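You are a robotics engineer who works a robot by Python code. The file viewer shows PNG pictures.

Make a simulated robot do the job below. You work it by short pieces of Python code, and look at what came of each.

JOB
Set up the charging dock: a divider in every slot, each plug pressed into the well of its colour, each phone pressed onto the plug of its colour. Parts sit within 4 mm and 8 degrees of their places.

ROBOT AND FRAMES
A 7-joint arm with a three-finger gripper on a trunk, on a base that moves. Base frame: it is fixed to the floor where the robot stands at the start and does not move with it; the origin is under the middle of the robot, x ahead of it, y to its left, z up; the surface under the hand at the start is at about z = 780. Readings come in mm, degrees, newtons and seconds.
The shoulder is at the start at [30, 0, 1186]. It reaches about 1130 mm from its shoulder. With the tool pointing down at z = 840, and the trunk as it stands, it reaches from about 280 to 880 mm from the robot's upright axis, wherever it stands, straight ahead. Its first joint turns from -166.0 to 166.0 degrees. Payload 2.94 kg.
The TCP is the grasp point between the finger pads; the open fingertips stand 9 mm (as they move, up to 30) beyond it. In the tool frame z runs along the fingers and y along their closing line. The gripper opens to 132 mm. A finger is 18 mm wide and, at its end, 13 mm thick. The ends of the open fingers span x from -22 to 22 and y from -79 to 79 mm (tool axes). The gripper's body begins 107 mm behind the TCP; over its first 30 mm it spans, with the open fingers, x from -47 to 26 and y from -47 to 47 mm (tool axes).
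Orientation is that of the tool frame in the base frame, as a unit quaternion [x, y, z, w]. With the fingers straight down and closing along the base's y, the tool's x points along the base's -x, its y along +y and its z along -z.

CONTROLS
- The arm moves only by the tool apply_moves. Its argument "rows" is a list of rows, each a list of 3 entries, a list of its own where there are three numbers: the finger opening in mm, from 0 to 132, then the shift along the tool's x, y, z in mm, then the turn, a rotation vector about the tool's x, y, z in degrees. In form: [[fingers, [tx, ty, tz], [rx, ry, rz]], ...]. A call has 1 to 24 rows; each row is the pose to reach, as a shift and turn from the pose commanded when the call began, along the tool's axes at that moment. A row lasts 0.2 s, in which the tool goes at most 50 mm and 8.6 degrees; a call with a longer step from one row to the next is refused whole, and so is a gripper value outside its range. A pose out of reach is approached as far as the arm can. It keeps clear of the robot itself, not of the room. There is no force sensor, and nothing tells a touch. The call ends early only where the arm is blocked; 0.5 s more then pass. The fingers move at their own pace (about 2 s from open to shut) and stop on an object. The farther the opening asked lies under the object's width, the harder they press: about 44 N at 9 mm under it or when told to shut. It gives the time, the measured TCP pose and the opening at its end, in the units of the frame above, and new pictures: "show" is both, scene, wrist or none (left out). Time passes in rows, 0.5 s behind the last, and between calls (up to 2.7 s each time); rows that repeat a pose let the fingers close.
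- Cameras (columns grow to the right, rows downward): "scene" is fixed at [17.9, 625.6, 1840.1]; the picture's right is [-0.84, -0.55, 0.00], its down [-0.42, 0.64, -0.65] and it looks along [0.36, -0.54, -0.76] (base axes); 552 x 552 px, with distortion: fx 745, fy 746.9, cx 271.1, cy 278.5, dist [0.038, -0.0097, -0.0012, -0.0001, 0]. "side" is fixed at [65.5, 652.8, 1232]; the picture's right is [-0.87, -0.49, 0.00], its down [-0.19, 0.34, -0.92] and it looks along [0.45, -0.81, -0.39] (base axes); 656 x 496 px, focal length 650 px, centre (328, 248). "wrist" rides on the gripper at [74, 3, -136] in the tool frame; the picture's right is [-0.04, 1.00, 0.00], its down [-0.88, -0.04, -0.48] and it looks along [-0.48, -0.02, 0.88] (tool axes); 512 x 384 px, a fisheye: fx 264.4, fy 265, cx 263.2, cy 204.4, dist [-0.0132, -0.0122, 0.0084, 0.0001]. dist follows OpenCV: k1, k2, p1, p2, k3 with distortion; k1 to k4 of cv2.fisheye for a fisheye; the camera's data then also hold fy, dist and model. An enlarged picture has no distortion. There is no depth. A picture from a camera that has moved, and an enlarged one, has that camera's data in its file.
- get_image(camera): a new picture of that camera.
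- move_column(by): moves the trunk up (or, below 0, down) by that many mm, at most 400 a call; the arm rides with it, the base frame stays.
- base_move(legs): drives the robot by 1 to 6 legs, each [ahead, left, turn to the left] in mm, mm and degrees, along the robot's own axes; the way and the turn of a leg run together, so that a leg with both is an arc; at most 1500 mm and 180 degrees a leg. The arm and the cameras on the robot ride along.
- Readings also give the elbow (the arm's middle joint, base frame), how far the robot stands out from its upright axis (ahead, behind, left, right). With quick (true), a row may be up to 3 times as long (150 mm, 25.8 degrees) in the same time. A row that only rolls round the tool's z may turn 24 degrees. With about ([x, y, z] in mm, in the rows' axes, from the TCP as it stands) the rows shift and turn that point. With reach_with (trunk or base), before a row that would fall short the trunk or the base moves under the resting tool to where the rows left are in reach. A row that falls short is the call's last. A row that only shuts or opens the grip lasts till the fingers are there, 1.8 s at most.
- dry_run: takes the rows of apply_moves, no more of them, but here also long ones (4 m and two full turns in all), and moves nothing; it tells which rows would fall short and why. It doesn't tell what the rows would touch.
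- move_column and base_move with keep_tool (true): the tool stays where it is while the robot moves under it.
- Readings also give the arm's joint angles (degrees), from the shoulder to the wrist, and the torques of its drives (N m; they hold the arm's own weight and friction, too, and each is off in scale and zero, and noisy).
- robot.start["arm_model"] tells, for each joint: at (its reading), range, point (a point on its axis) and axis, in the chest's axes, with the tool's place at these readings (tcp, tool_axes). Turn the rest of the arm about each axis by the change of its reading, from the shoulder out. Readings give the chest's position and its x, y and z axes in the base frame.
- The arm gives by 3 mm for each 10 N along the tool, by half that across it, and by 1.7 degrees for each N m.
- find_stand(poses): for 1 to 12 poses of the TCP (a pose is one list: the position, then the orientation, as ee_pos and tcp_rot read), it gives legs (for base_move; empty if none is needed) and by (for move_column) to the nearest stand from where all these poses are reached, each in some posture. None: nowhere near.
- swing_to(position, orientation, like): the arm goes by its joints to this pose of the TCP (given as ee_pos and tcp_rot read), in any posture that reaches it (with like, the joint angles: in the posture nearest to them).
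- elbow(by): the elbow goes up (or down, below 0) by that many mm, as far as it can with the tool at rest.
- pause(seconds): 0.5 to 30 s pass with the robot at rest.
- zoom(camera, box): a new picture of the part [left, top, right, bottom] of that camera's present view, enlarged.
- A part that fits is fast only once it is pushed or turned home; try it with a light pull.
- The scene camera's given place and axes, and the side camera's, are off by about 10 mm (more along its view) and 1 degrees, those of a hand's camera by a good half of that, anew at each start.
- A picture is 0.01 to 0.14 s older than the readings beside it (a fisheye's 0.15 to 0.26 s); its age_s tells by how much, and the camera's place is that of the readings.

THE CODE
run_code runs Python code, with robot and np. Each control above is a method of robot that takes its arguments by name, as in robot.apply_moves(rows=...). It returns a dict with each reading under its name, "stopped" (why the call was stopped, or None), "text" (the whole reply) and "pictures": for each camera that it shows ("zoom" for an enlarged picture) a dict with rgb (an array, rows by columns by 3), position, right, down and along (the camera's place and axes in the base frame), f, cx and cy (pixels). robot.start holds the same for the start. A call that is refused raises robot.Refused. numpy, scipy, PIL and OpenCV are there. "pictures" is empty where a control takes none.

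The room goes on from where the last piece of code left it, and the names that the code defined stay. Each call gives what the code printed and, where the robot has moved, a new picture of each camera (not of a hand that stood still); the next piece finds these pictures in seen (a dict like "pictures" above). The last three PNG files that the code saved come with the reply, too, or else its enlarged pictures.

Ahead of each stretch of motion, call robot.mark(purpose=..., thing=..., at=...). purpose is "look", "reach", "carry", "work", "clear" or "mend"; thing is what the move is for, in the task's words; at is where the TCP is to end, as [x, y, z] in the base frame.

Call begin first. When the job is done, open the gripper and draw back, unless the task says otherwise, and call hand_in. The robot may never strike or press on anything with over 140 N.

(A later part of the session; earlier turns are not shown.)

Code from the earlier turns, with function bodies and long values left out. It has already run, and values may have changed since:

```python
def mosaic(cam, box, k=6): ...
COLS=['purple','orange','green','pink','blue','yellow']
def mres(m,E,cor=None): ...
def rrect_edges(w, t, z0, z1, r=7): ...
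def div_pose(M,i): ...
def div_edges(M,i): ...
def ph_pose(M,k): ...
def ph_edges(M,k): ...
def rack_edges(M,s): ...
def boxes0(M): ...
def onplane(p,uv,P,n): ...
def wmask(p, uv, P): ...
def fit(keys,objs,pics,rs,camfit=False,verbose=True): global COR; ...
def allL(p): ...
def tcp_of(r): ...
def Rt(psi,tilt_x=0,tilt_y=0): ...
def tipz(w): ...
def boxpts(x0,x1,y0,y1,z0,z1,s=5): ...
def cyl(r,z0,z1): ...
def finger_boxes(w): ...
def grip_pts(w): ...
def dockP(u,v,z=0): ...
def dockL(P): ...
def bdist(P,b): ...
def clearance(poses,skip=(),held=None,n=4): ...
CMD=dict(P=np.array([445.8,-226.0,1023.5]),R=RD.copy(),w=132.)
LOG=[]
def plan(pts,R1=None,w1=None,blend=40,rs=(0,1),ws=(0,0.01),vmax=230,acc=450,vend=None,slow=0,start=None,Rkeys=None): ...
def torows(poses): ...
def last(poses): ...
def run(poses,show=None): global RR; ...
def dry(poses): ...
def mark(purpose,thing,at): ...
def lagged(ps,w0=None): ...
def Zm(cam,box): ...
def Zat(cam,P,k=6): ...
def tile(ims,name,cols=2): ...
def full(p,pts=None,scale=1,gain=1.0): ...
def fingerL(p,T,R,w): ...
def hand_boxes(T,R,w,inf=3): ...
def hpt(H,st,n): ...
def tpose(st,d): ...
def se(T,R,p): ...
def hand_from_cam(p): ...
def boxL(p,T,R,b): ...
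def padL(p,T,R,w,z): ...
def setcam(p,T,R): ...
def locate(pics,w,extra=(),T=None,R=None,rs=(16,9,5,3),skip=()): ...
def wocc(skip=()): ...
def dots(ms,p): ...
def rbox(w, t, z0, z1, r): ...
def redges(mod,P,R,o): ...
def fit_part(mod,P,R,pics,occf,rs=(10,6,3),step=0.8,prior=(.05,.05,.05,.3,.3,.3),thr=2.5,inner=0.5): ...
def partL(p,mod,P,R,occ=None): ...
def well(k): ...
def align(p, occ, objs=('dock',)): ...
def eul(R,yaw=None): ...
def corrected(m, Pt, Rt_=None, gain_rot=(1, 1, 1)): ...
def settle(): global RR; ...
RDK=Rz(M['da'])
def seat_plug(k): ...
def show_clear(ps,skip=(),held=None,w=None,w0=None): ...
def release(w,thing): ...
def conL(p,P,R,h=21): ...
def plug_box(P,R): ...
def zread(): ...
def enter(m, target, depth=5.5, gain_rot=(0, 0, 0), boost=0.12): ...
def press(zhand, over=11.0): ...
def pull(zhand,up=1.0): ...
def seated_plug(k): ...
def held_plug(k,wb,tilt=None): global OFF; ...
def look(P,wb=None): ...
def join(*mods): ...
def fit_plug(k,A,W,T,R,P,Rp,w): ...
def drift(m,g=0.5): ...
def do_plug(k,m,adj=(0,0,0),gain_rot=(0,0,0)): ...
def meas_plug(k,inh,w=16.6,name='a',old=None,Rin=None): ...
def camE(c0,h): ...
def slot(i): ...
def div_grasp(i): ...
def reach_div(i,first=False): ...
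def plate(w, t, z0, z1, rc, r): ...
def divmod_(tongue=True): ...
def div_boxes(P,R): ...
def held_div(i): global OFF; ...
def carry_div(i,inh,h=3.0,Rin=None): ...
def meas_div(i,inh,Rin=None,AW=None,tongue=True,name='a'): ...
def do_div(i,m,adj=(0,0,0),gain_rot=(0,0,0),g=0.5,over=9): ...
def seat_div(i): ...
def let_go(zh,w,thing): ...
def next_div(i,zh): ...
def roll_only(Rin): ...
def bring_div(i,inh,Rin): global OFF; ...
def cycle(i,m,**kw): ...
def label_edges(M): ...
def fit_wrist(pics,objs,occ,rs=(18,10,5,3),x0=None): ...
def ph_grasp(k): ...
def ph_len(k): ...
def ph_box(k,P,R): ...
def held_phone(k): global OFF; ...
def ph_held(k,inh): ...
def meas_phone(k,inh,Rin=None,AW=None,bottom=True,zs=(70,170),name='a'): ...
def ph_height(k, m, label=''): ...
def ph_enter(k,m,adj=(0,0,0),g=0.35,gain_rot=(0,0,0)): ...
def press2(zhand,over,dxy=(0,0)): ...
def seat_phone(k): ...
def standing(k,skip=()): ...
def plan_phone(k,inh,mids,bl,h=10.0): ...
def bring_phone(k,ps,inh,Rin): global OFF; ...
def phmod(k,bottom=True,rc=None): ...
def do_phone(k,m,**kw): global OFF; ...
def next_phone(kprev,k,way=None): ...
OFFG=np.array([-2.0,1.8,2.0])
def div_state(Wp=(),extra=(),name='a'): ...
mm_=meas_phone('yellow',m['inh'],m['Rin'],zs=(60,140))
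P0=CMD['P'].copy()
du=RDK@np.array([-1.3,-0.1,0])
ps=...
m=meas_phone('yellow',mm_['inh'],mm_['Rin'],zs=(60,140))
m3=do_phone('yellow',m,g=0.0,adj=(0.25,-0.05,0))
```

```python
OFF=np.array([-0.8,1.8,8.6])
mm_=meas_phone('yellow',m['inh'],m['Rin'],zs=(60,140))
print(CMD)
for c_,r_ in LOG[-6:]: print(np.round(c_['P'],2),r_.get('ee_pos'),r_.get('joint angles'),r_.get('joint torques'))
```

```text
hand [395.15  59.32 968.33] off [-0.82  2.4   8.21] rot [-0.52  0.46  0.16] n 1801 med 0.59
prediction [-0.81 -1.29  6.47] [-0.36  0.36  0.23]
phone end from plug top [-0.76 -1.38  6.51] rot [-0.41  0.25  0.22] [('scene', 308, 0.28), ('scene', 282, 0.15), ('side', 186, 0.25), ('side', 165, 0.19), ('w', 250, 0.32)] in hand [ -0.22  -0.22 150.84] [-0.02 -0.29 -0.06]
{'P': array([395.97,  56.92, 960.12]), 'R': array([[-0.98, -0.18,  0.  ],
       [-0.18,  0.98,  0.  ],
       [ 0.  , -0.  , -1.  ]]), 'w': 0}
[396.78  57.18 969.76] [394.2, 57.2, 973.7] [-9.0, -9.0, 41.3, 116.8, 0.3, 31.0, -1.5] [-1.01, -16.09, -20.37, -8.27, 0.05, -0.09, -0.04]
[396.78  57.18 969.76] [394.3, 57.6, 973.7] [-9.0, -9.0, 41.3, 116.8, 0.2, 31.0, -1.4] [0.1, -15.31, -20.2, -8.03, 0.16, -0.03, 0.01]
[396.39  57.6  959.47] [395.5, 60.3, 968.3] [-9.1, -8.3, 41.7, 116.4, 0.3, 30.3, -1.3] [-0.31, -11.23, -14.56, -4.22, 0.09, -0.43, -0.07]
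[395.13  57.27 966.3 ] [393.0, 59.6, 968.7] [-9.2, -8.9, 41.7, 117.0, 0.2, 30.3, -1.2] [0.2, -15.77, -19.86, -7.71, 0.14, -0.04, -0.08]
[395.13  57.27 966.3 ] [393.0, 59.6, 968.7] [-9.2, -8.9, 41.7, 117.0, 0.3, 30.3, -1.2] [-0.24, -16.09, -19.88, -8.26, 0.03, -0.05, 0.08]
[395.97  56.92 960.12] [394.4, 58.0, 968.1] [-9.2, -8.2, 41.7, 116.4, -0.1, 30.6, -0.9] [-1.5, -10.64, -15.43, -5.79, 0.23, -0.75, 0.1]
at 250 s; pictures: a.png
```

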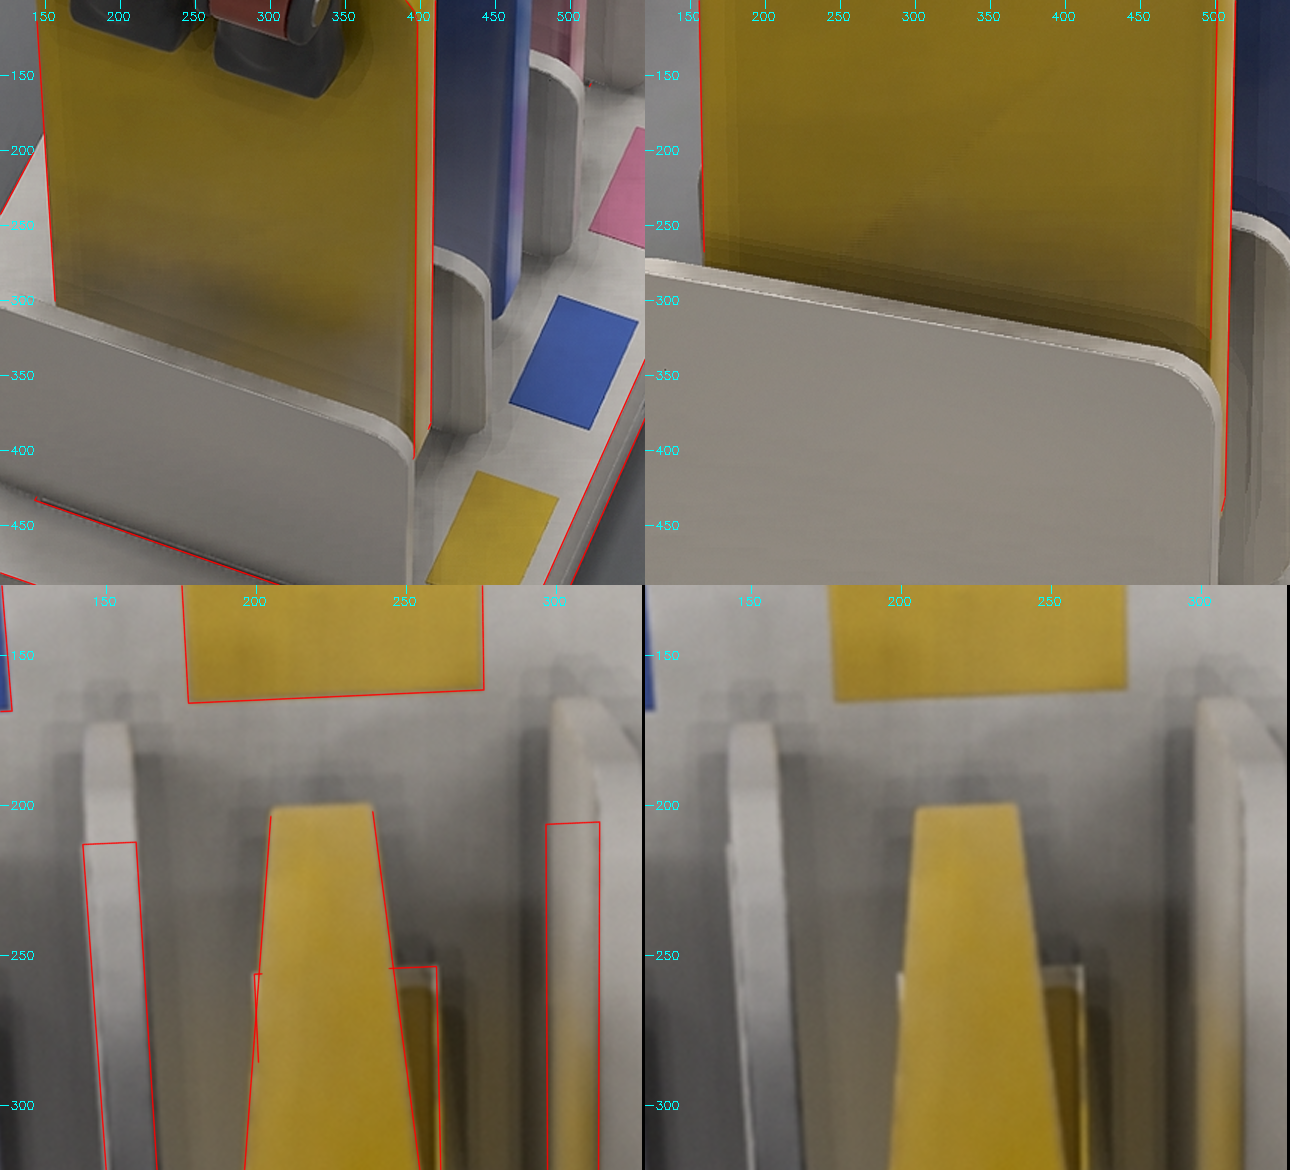

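```python
P0=CMD['P'].copy(); z0=zread()
mark('mend','yellow phone',mm_['T']+RDK@np.array([0.76,1.38,-5]))
seq=[(0.1,0.4,963.7),(0.3,1.0,963.7),(0.45,1.6,963.5),(0.6,2.3,963.2),(0.4,1.6,962.0),(0.0,0.6,960.0)]
r=run([(np.r_[(P0+RDK@np.array([a,b,0]))[:2],z],CMD['R'],0) for a,b,z in seq])
print('dropped',z0-zread(),r['joint torques'])
```

```text
t=251.3 n=6 pos [395.1  59.1 963.4] err [-0.76  1.59  3.4 ] rot err [0.1  0.12 0.12] w 8.5 stopped None
dropped 4.7000000000000455 [0.11, -15.45, -19.24, -7.23, 0.04, -0.16, 0.02]
at 251 s; pictures: scene, wrist, side
```

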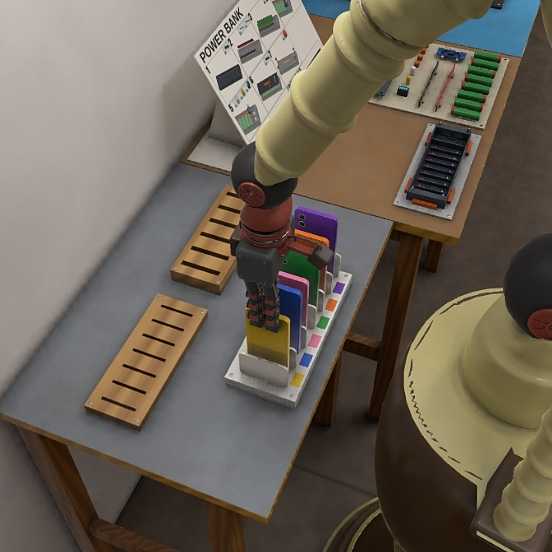

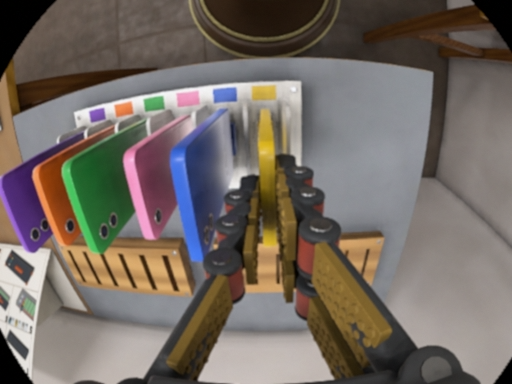

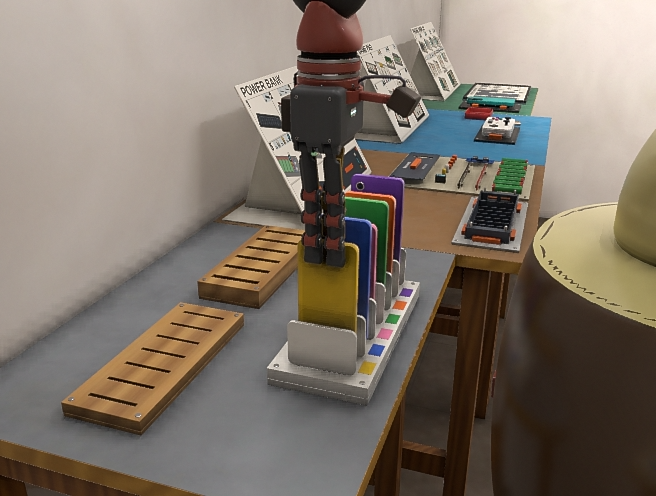

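```python
zh=mm_['T'][2]-(mm_['P']-well('yellow'))[2]+8; print(zh)
mark('work','yellow phone',np.r_[(well('yellow'))[:2],zh])
z1=press2(zh,13); print('pressed reading',z1)
assert z1<963.2
pull(zh,-1.9); settle(); print('rose in all',zread()-z1)
OFF=np.array([-1.4,2.3,1.9])
m3=meas_phone('yellow',mm_['inh'],mm_['Rin'],zs=(60,140)); print(dockL(m3['P']))
```

```text
961.8196441745604
t=252.2 n=4 pos [394.3  60.  961.9] err [-1.56  2.49 13.08] rot err [-0.04  0.46  0.12] w 8.5 stopped None
pressed: tau [-0.47, -7.44, -10.62, -3.85, 0.1, -1.23, -0.08]
pressed reading 961.9
t=253.2 n=4 pos [394.7  61.1 961.5] err [-1.16  3.59  1.58] rot err [-0.13  0.22  0.12] w 8.5 stopped None
pull: rose -0.4 tau [-0.85, -17.39, -21.75, -8.56, 0.08, -0.1, -0.06]
rest 253.7 pos [394.8, 61.3, 961.5] err [-1.06  3.79  1.58] w 8.5 q [-9.3, -8.2, 42.2, 116.8, 0.0, 29.2, -0.9] tau [-0.96, -16.85, -21.09, -9.3, 0.12, -0.35, 0.01]
rose in all -0.39999999999997726
hand [394.66  60.4  962.16] off [-1.2   2.89  2.24] rot [-0.29  0.07  0.15] n 1741 med 0.58
prediction [0.08 0.2  0.34] [-0.25 -0.18  0.21]
phone end from plug top [-0.06  0.17  0.16] rot [-0.26 -0.05  0.22] [('scene', 285, 0.12), ('scene', 260, 0.18), ('side', 169, 0.16), ('side', 148, 0.15), ('w', 247, 0.36)] in hand [ -0.09  -0.25 151.01] [-0.01 -0.17 -0.07]
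[ -0.06 105.17   8.16]
at 254 s; pictures: scene, wrist, side, a.png
```

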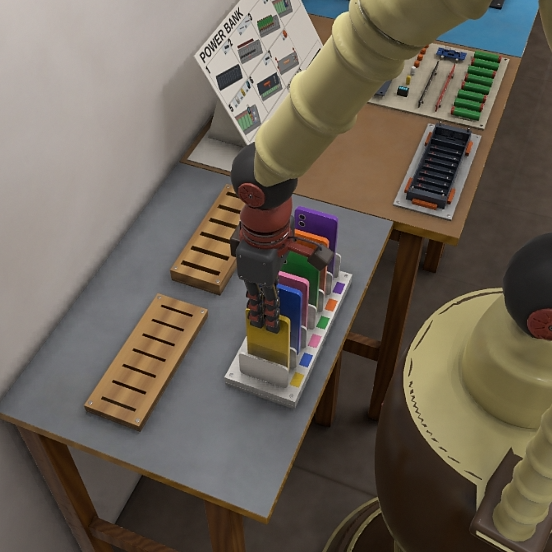

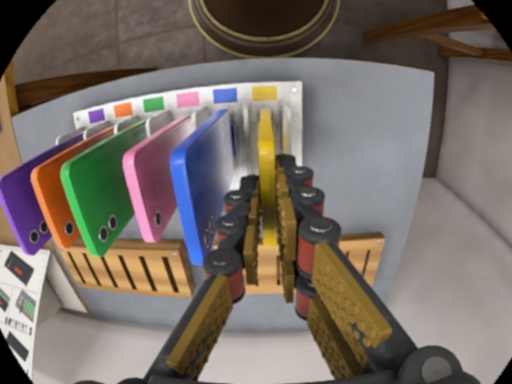

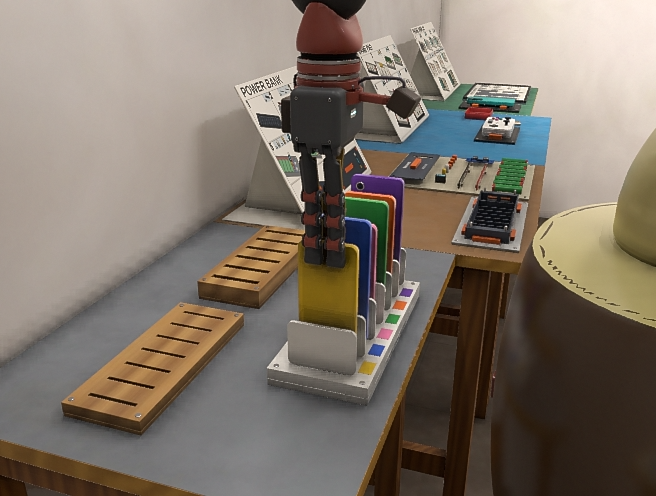

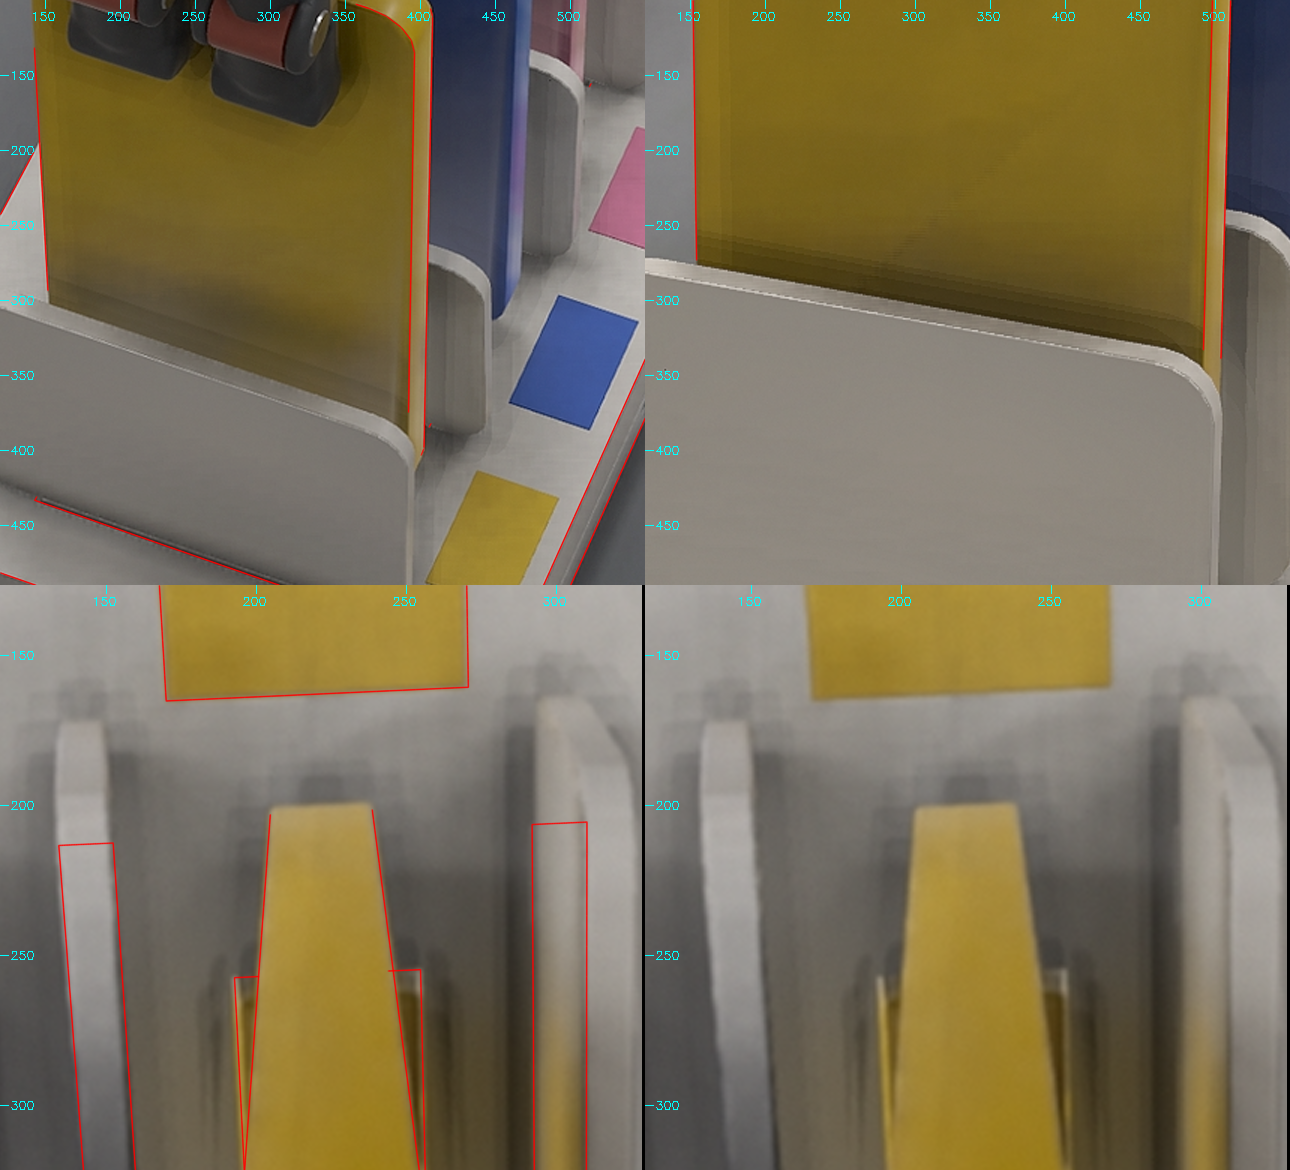

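```python
seat_phone('yellow')
end=dockP(70,130,1100-803)-OFFG
ps=plan([CMD['P']+[0,0,70],end],CMD['R'],18,blend=[30],vend=45,slow=10)
ps=[(P,R_,18 if P[2]<1030 else min(70,18+(P[2]-1030)*0.9)) for P,R_,w in ps]
ps[-1]=(ps[-1][0],ps[-1][1],70)
show_clear(ps,skip=('table',),w0=18)
for P,R_,w in ps: print(np.round(dockL(P+OFFG),1),round(w))
c_=clearance([(P+OFFG,R_,w_) for P,R_,w_ in lagged(ps,18)],skip=('table',),n=1); assert c_[0][1]>3
release(18,'yellow phone')
mark('clear','yellow phone',end+OFFG)
r=run(ps)
```

```text
rows 7 [(('fingers', 'dpyellow'), 4.6), (('fingers', 'dpblue'), 9.7), (('fingers', 'dppink'), 55.4), (('fingers', 'dpgreen'), 90.7), (('fingers', 'dv5'), 96.8)]
[ -0.8 105.2 170. ] 18
[ -0.8 105.2 197.9] 18
[ 10. 109. 237.] 25
[ 37.5 118.6 265.7] 51
[ 56.4 125.2 283.9] 67
[ 64.9 128.2 292.1] 70
[ 70. 130. 297.] 70
t=254.9 n=1 pos [393.8  60.5 963.7] err [-2.06  2.99  3.78] rot err [-0.25  0.21  0.12] w 17.5 stopped None
t=256.8 n=7 pos [ 459.6   96.8 1101.9] err [-1.64  2.46  3.91] rot err [-0.01  0.11  0.12] w 70.0 stopped None
at 257 s; pictures: scene, wrist, side
```

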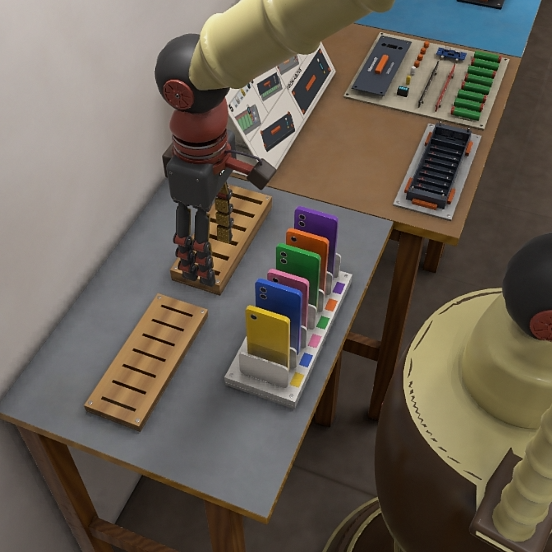

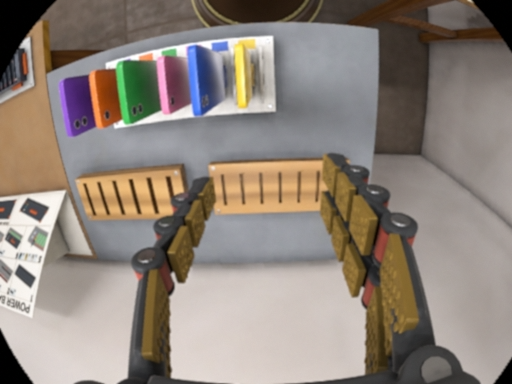

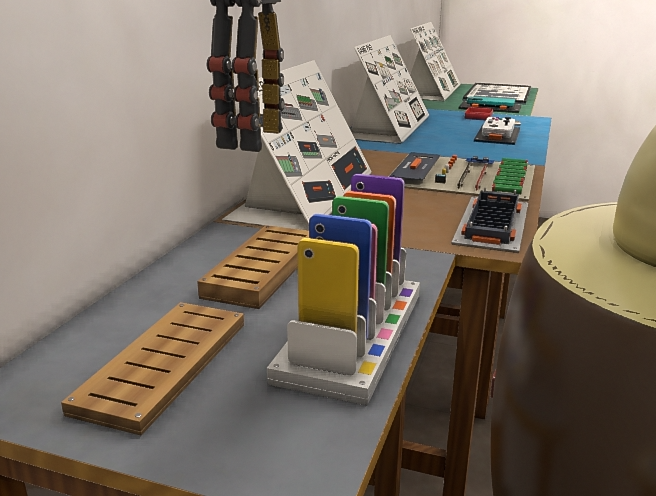

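```python
for k_ in COLS: _=standing(k_)
res=div_state(name='a')
for i,(P_,R_) in res.items(): print(i,'centre off',np.round((P_+R_[:,2]*25-slot(i)-[0,0,25])@RDK,2))
tile([full(mosaic('scene',[215,195,365,415]),[],0.7),full(mosaic('side',[255,165,430,410]),[],0.7)],'b')
```

```text
purple standing: end from plug top [ 0.49 -2.07 -0.1 ] top [-0.09 -0.44 -0.11] rot [-0.57 -0.2   0.37] [('scene', 389, 0.22), ('scene', 414, 0.22), ('side', 184, 0.42), ('side', 300, 0.23)]
orange standing: end from plug top [ 0.16 -0.76  0.05] top [ 0.32 -1.88  0.05] rot [0.43 0.06 0.14] [('scene', 383, 0.17), ('scene', 366, 0.24), ('side', 150, 0.22), ('side', 247, 0.2)]
green standing: end from plug top [ 0.18 -0.86 -0.02] top [ 0.16 -1.06 -0.02] rot [ 0.07 -0.01  0.27] [('scene', 425, 0.22), ('scene', 405, 0.23), ('side', 177, 0.25), ('side', 276, 0.16)]
pink standing: end from plug top [ 0.4  -1.28  0.43] top [ 0.35 -0.18  0.42] rot [-0.45 -0.02  0.09] [('scene', 350, 0.15), ('scene', 330, 0.14), ('side', 146, 0.14), ('side', 105, 0.08)]
blue standing: end from plug top [ 0.31 -1.09 -0.03] top [ 0.24 -1.68 -0.03] rot [ 0.21 -0.02  0.35] [('scene', 418, 0.16), ('scene', 422, 0.17), ('side', 172, 0.21), ('side', 280, 0.16)]
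yellow standing: end from plug top [ 0.1  -0.12  0.12] top [0.29 0.43 0.12] rot [-0.22  0.07  0.23] [('scene', 469, 0.14), ('scene', 441, 0.2), ('side', 202, 0.21), ('side', 275, 0.25)]
0 foot [ 0.49 -0.69  0.54] top [ 0.55 -5.64 57.32] rot [4.99 0.06 0.05] 89 98
1 foot [-0.24  0.02  1.18] top [-0.22  0.01 58.18] rot [0.01 0.02 0.05] 81 97
2 foot [ 0.33 -0.57  0.51] top [ 1.01 -3.64 57.42] rot [ 3.09  0.68 -0.01] 77 87
3 foot [ 0.11 -0.61  1.3 ] top [ 0.11 -4.78 58.15] rot [ 4.2  -0.    0.08] 95 103
4 foot [ 0.01 -0.49  0.62] top [ 1.13 -4.56 57.46] rot [ 4.09  1.12 -0.02] 81 88
5 foot [0.49 1.3  1.4 ] top [ 0.42  5.21 58.27] rot [-3.93 -0.03  1.06] 103 104
6 foot [ 0.13 -0.42  1.35] top [ 0.07 -0.11 58.35] rot [-0.31 -0.05 -0.  ] 242 312
0 centre off [ 0.51 -2.86  0.44]
1 centre off [-0.23  0.01  1.18]
2 centre off [ 0.63 -1.92  0.47]
3 centre off [ 0.11 -2.44  1.24]
4 centre off [ 0.5  -2.28  0.55]
5 centre off [0.46 3.01 1.34]
6 centre off [ 0.1  -0.28  1.35]
at 257 s; pictures: a.png, b.png
```

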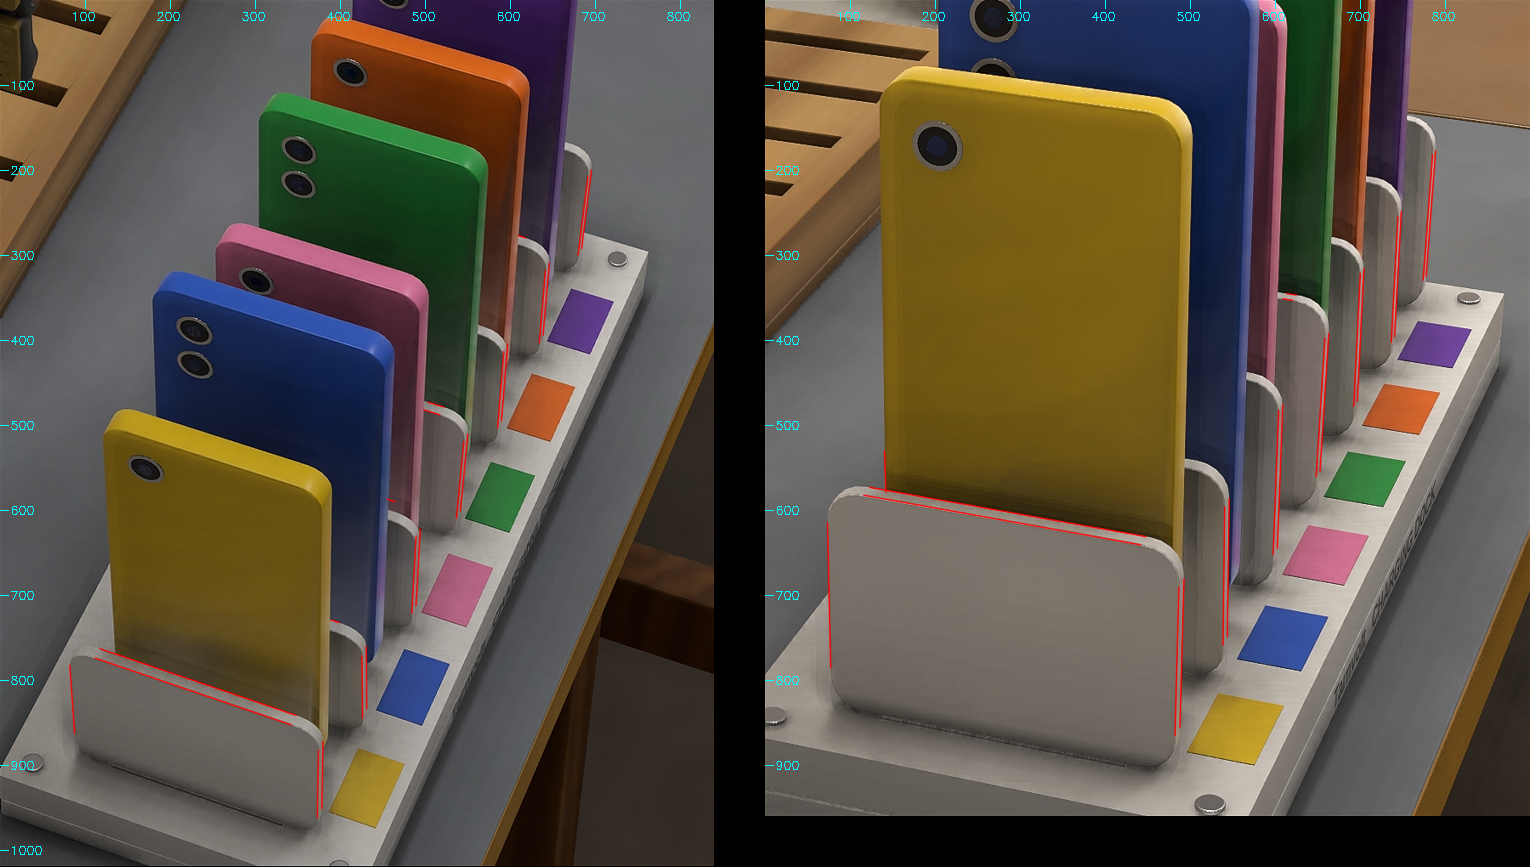

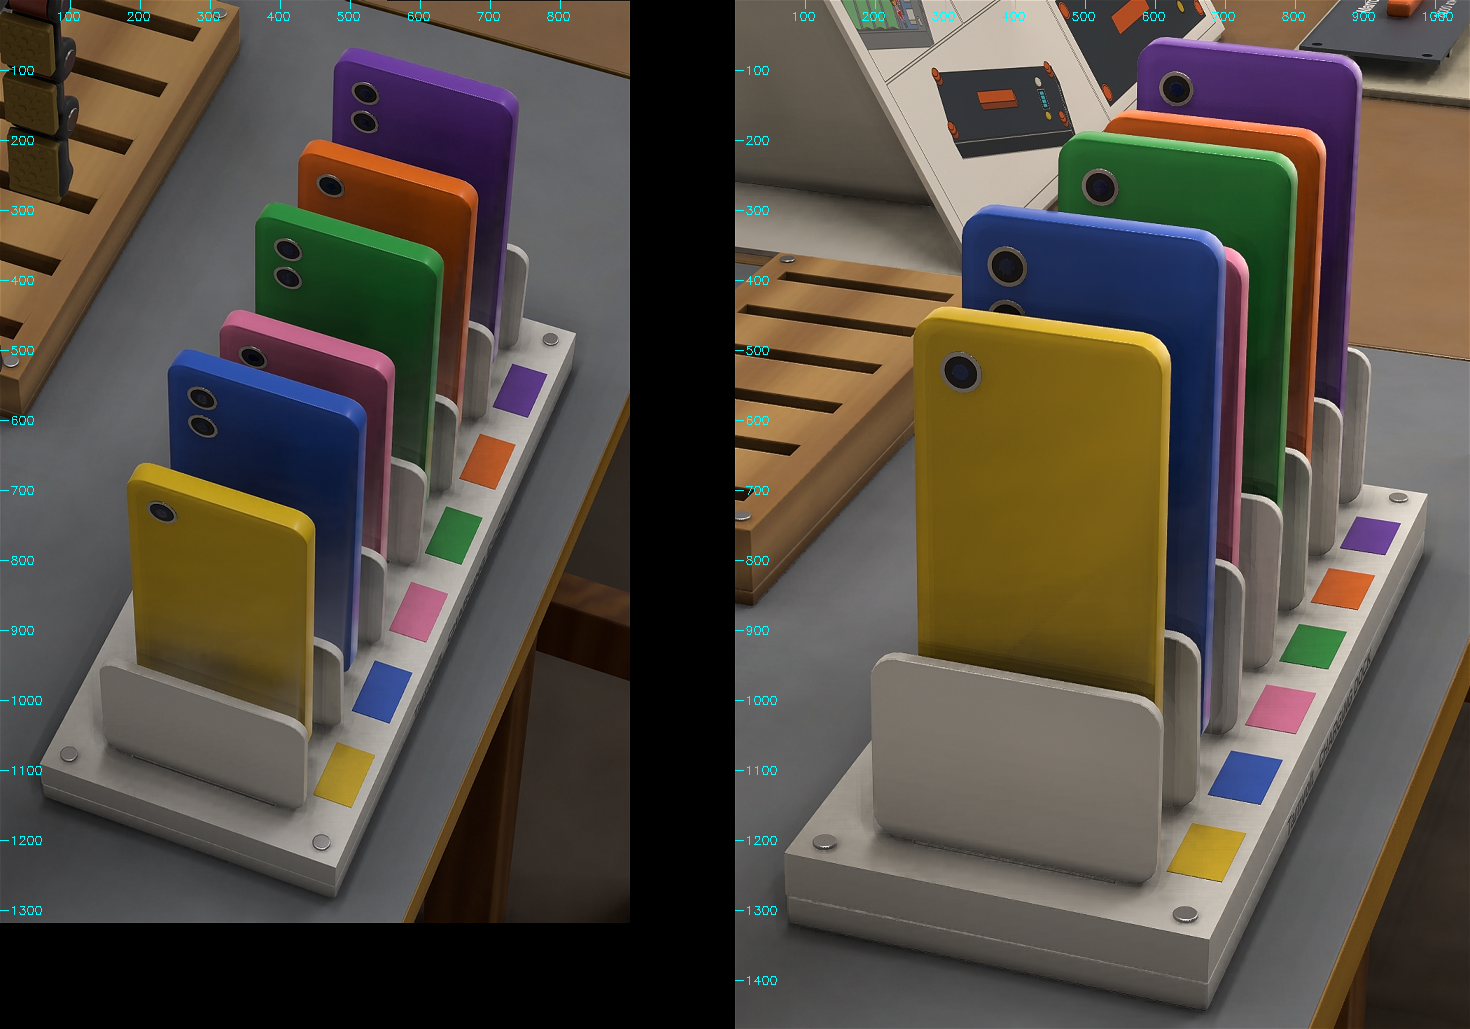

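```python
a=robot.zoom(camera='side',box=[270,310,390,400])
b=robot.zoom(camera='side',box=[335,240,435,360])
c=robot.zoom(camera='wrist',box=[40,20,300,160])
```

```text
at 257 s; pictures: 995_zoom.png, 996_zoom.png, 997_zoom.png
```

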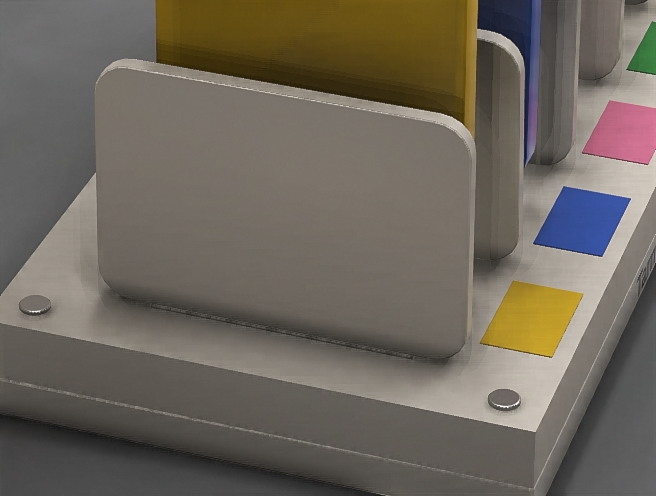

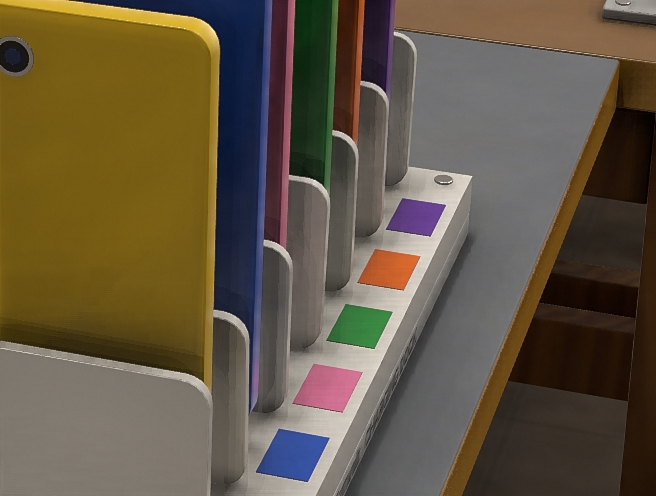

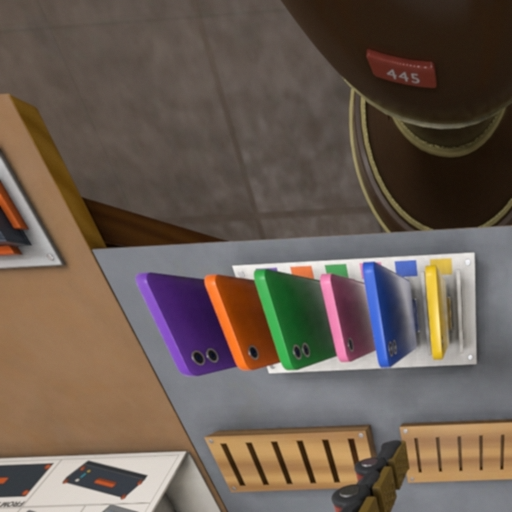

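Request:
hand_in()

```text
Handed in.
```

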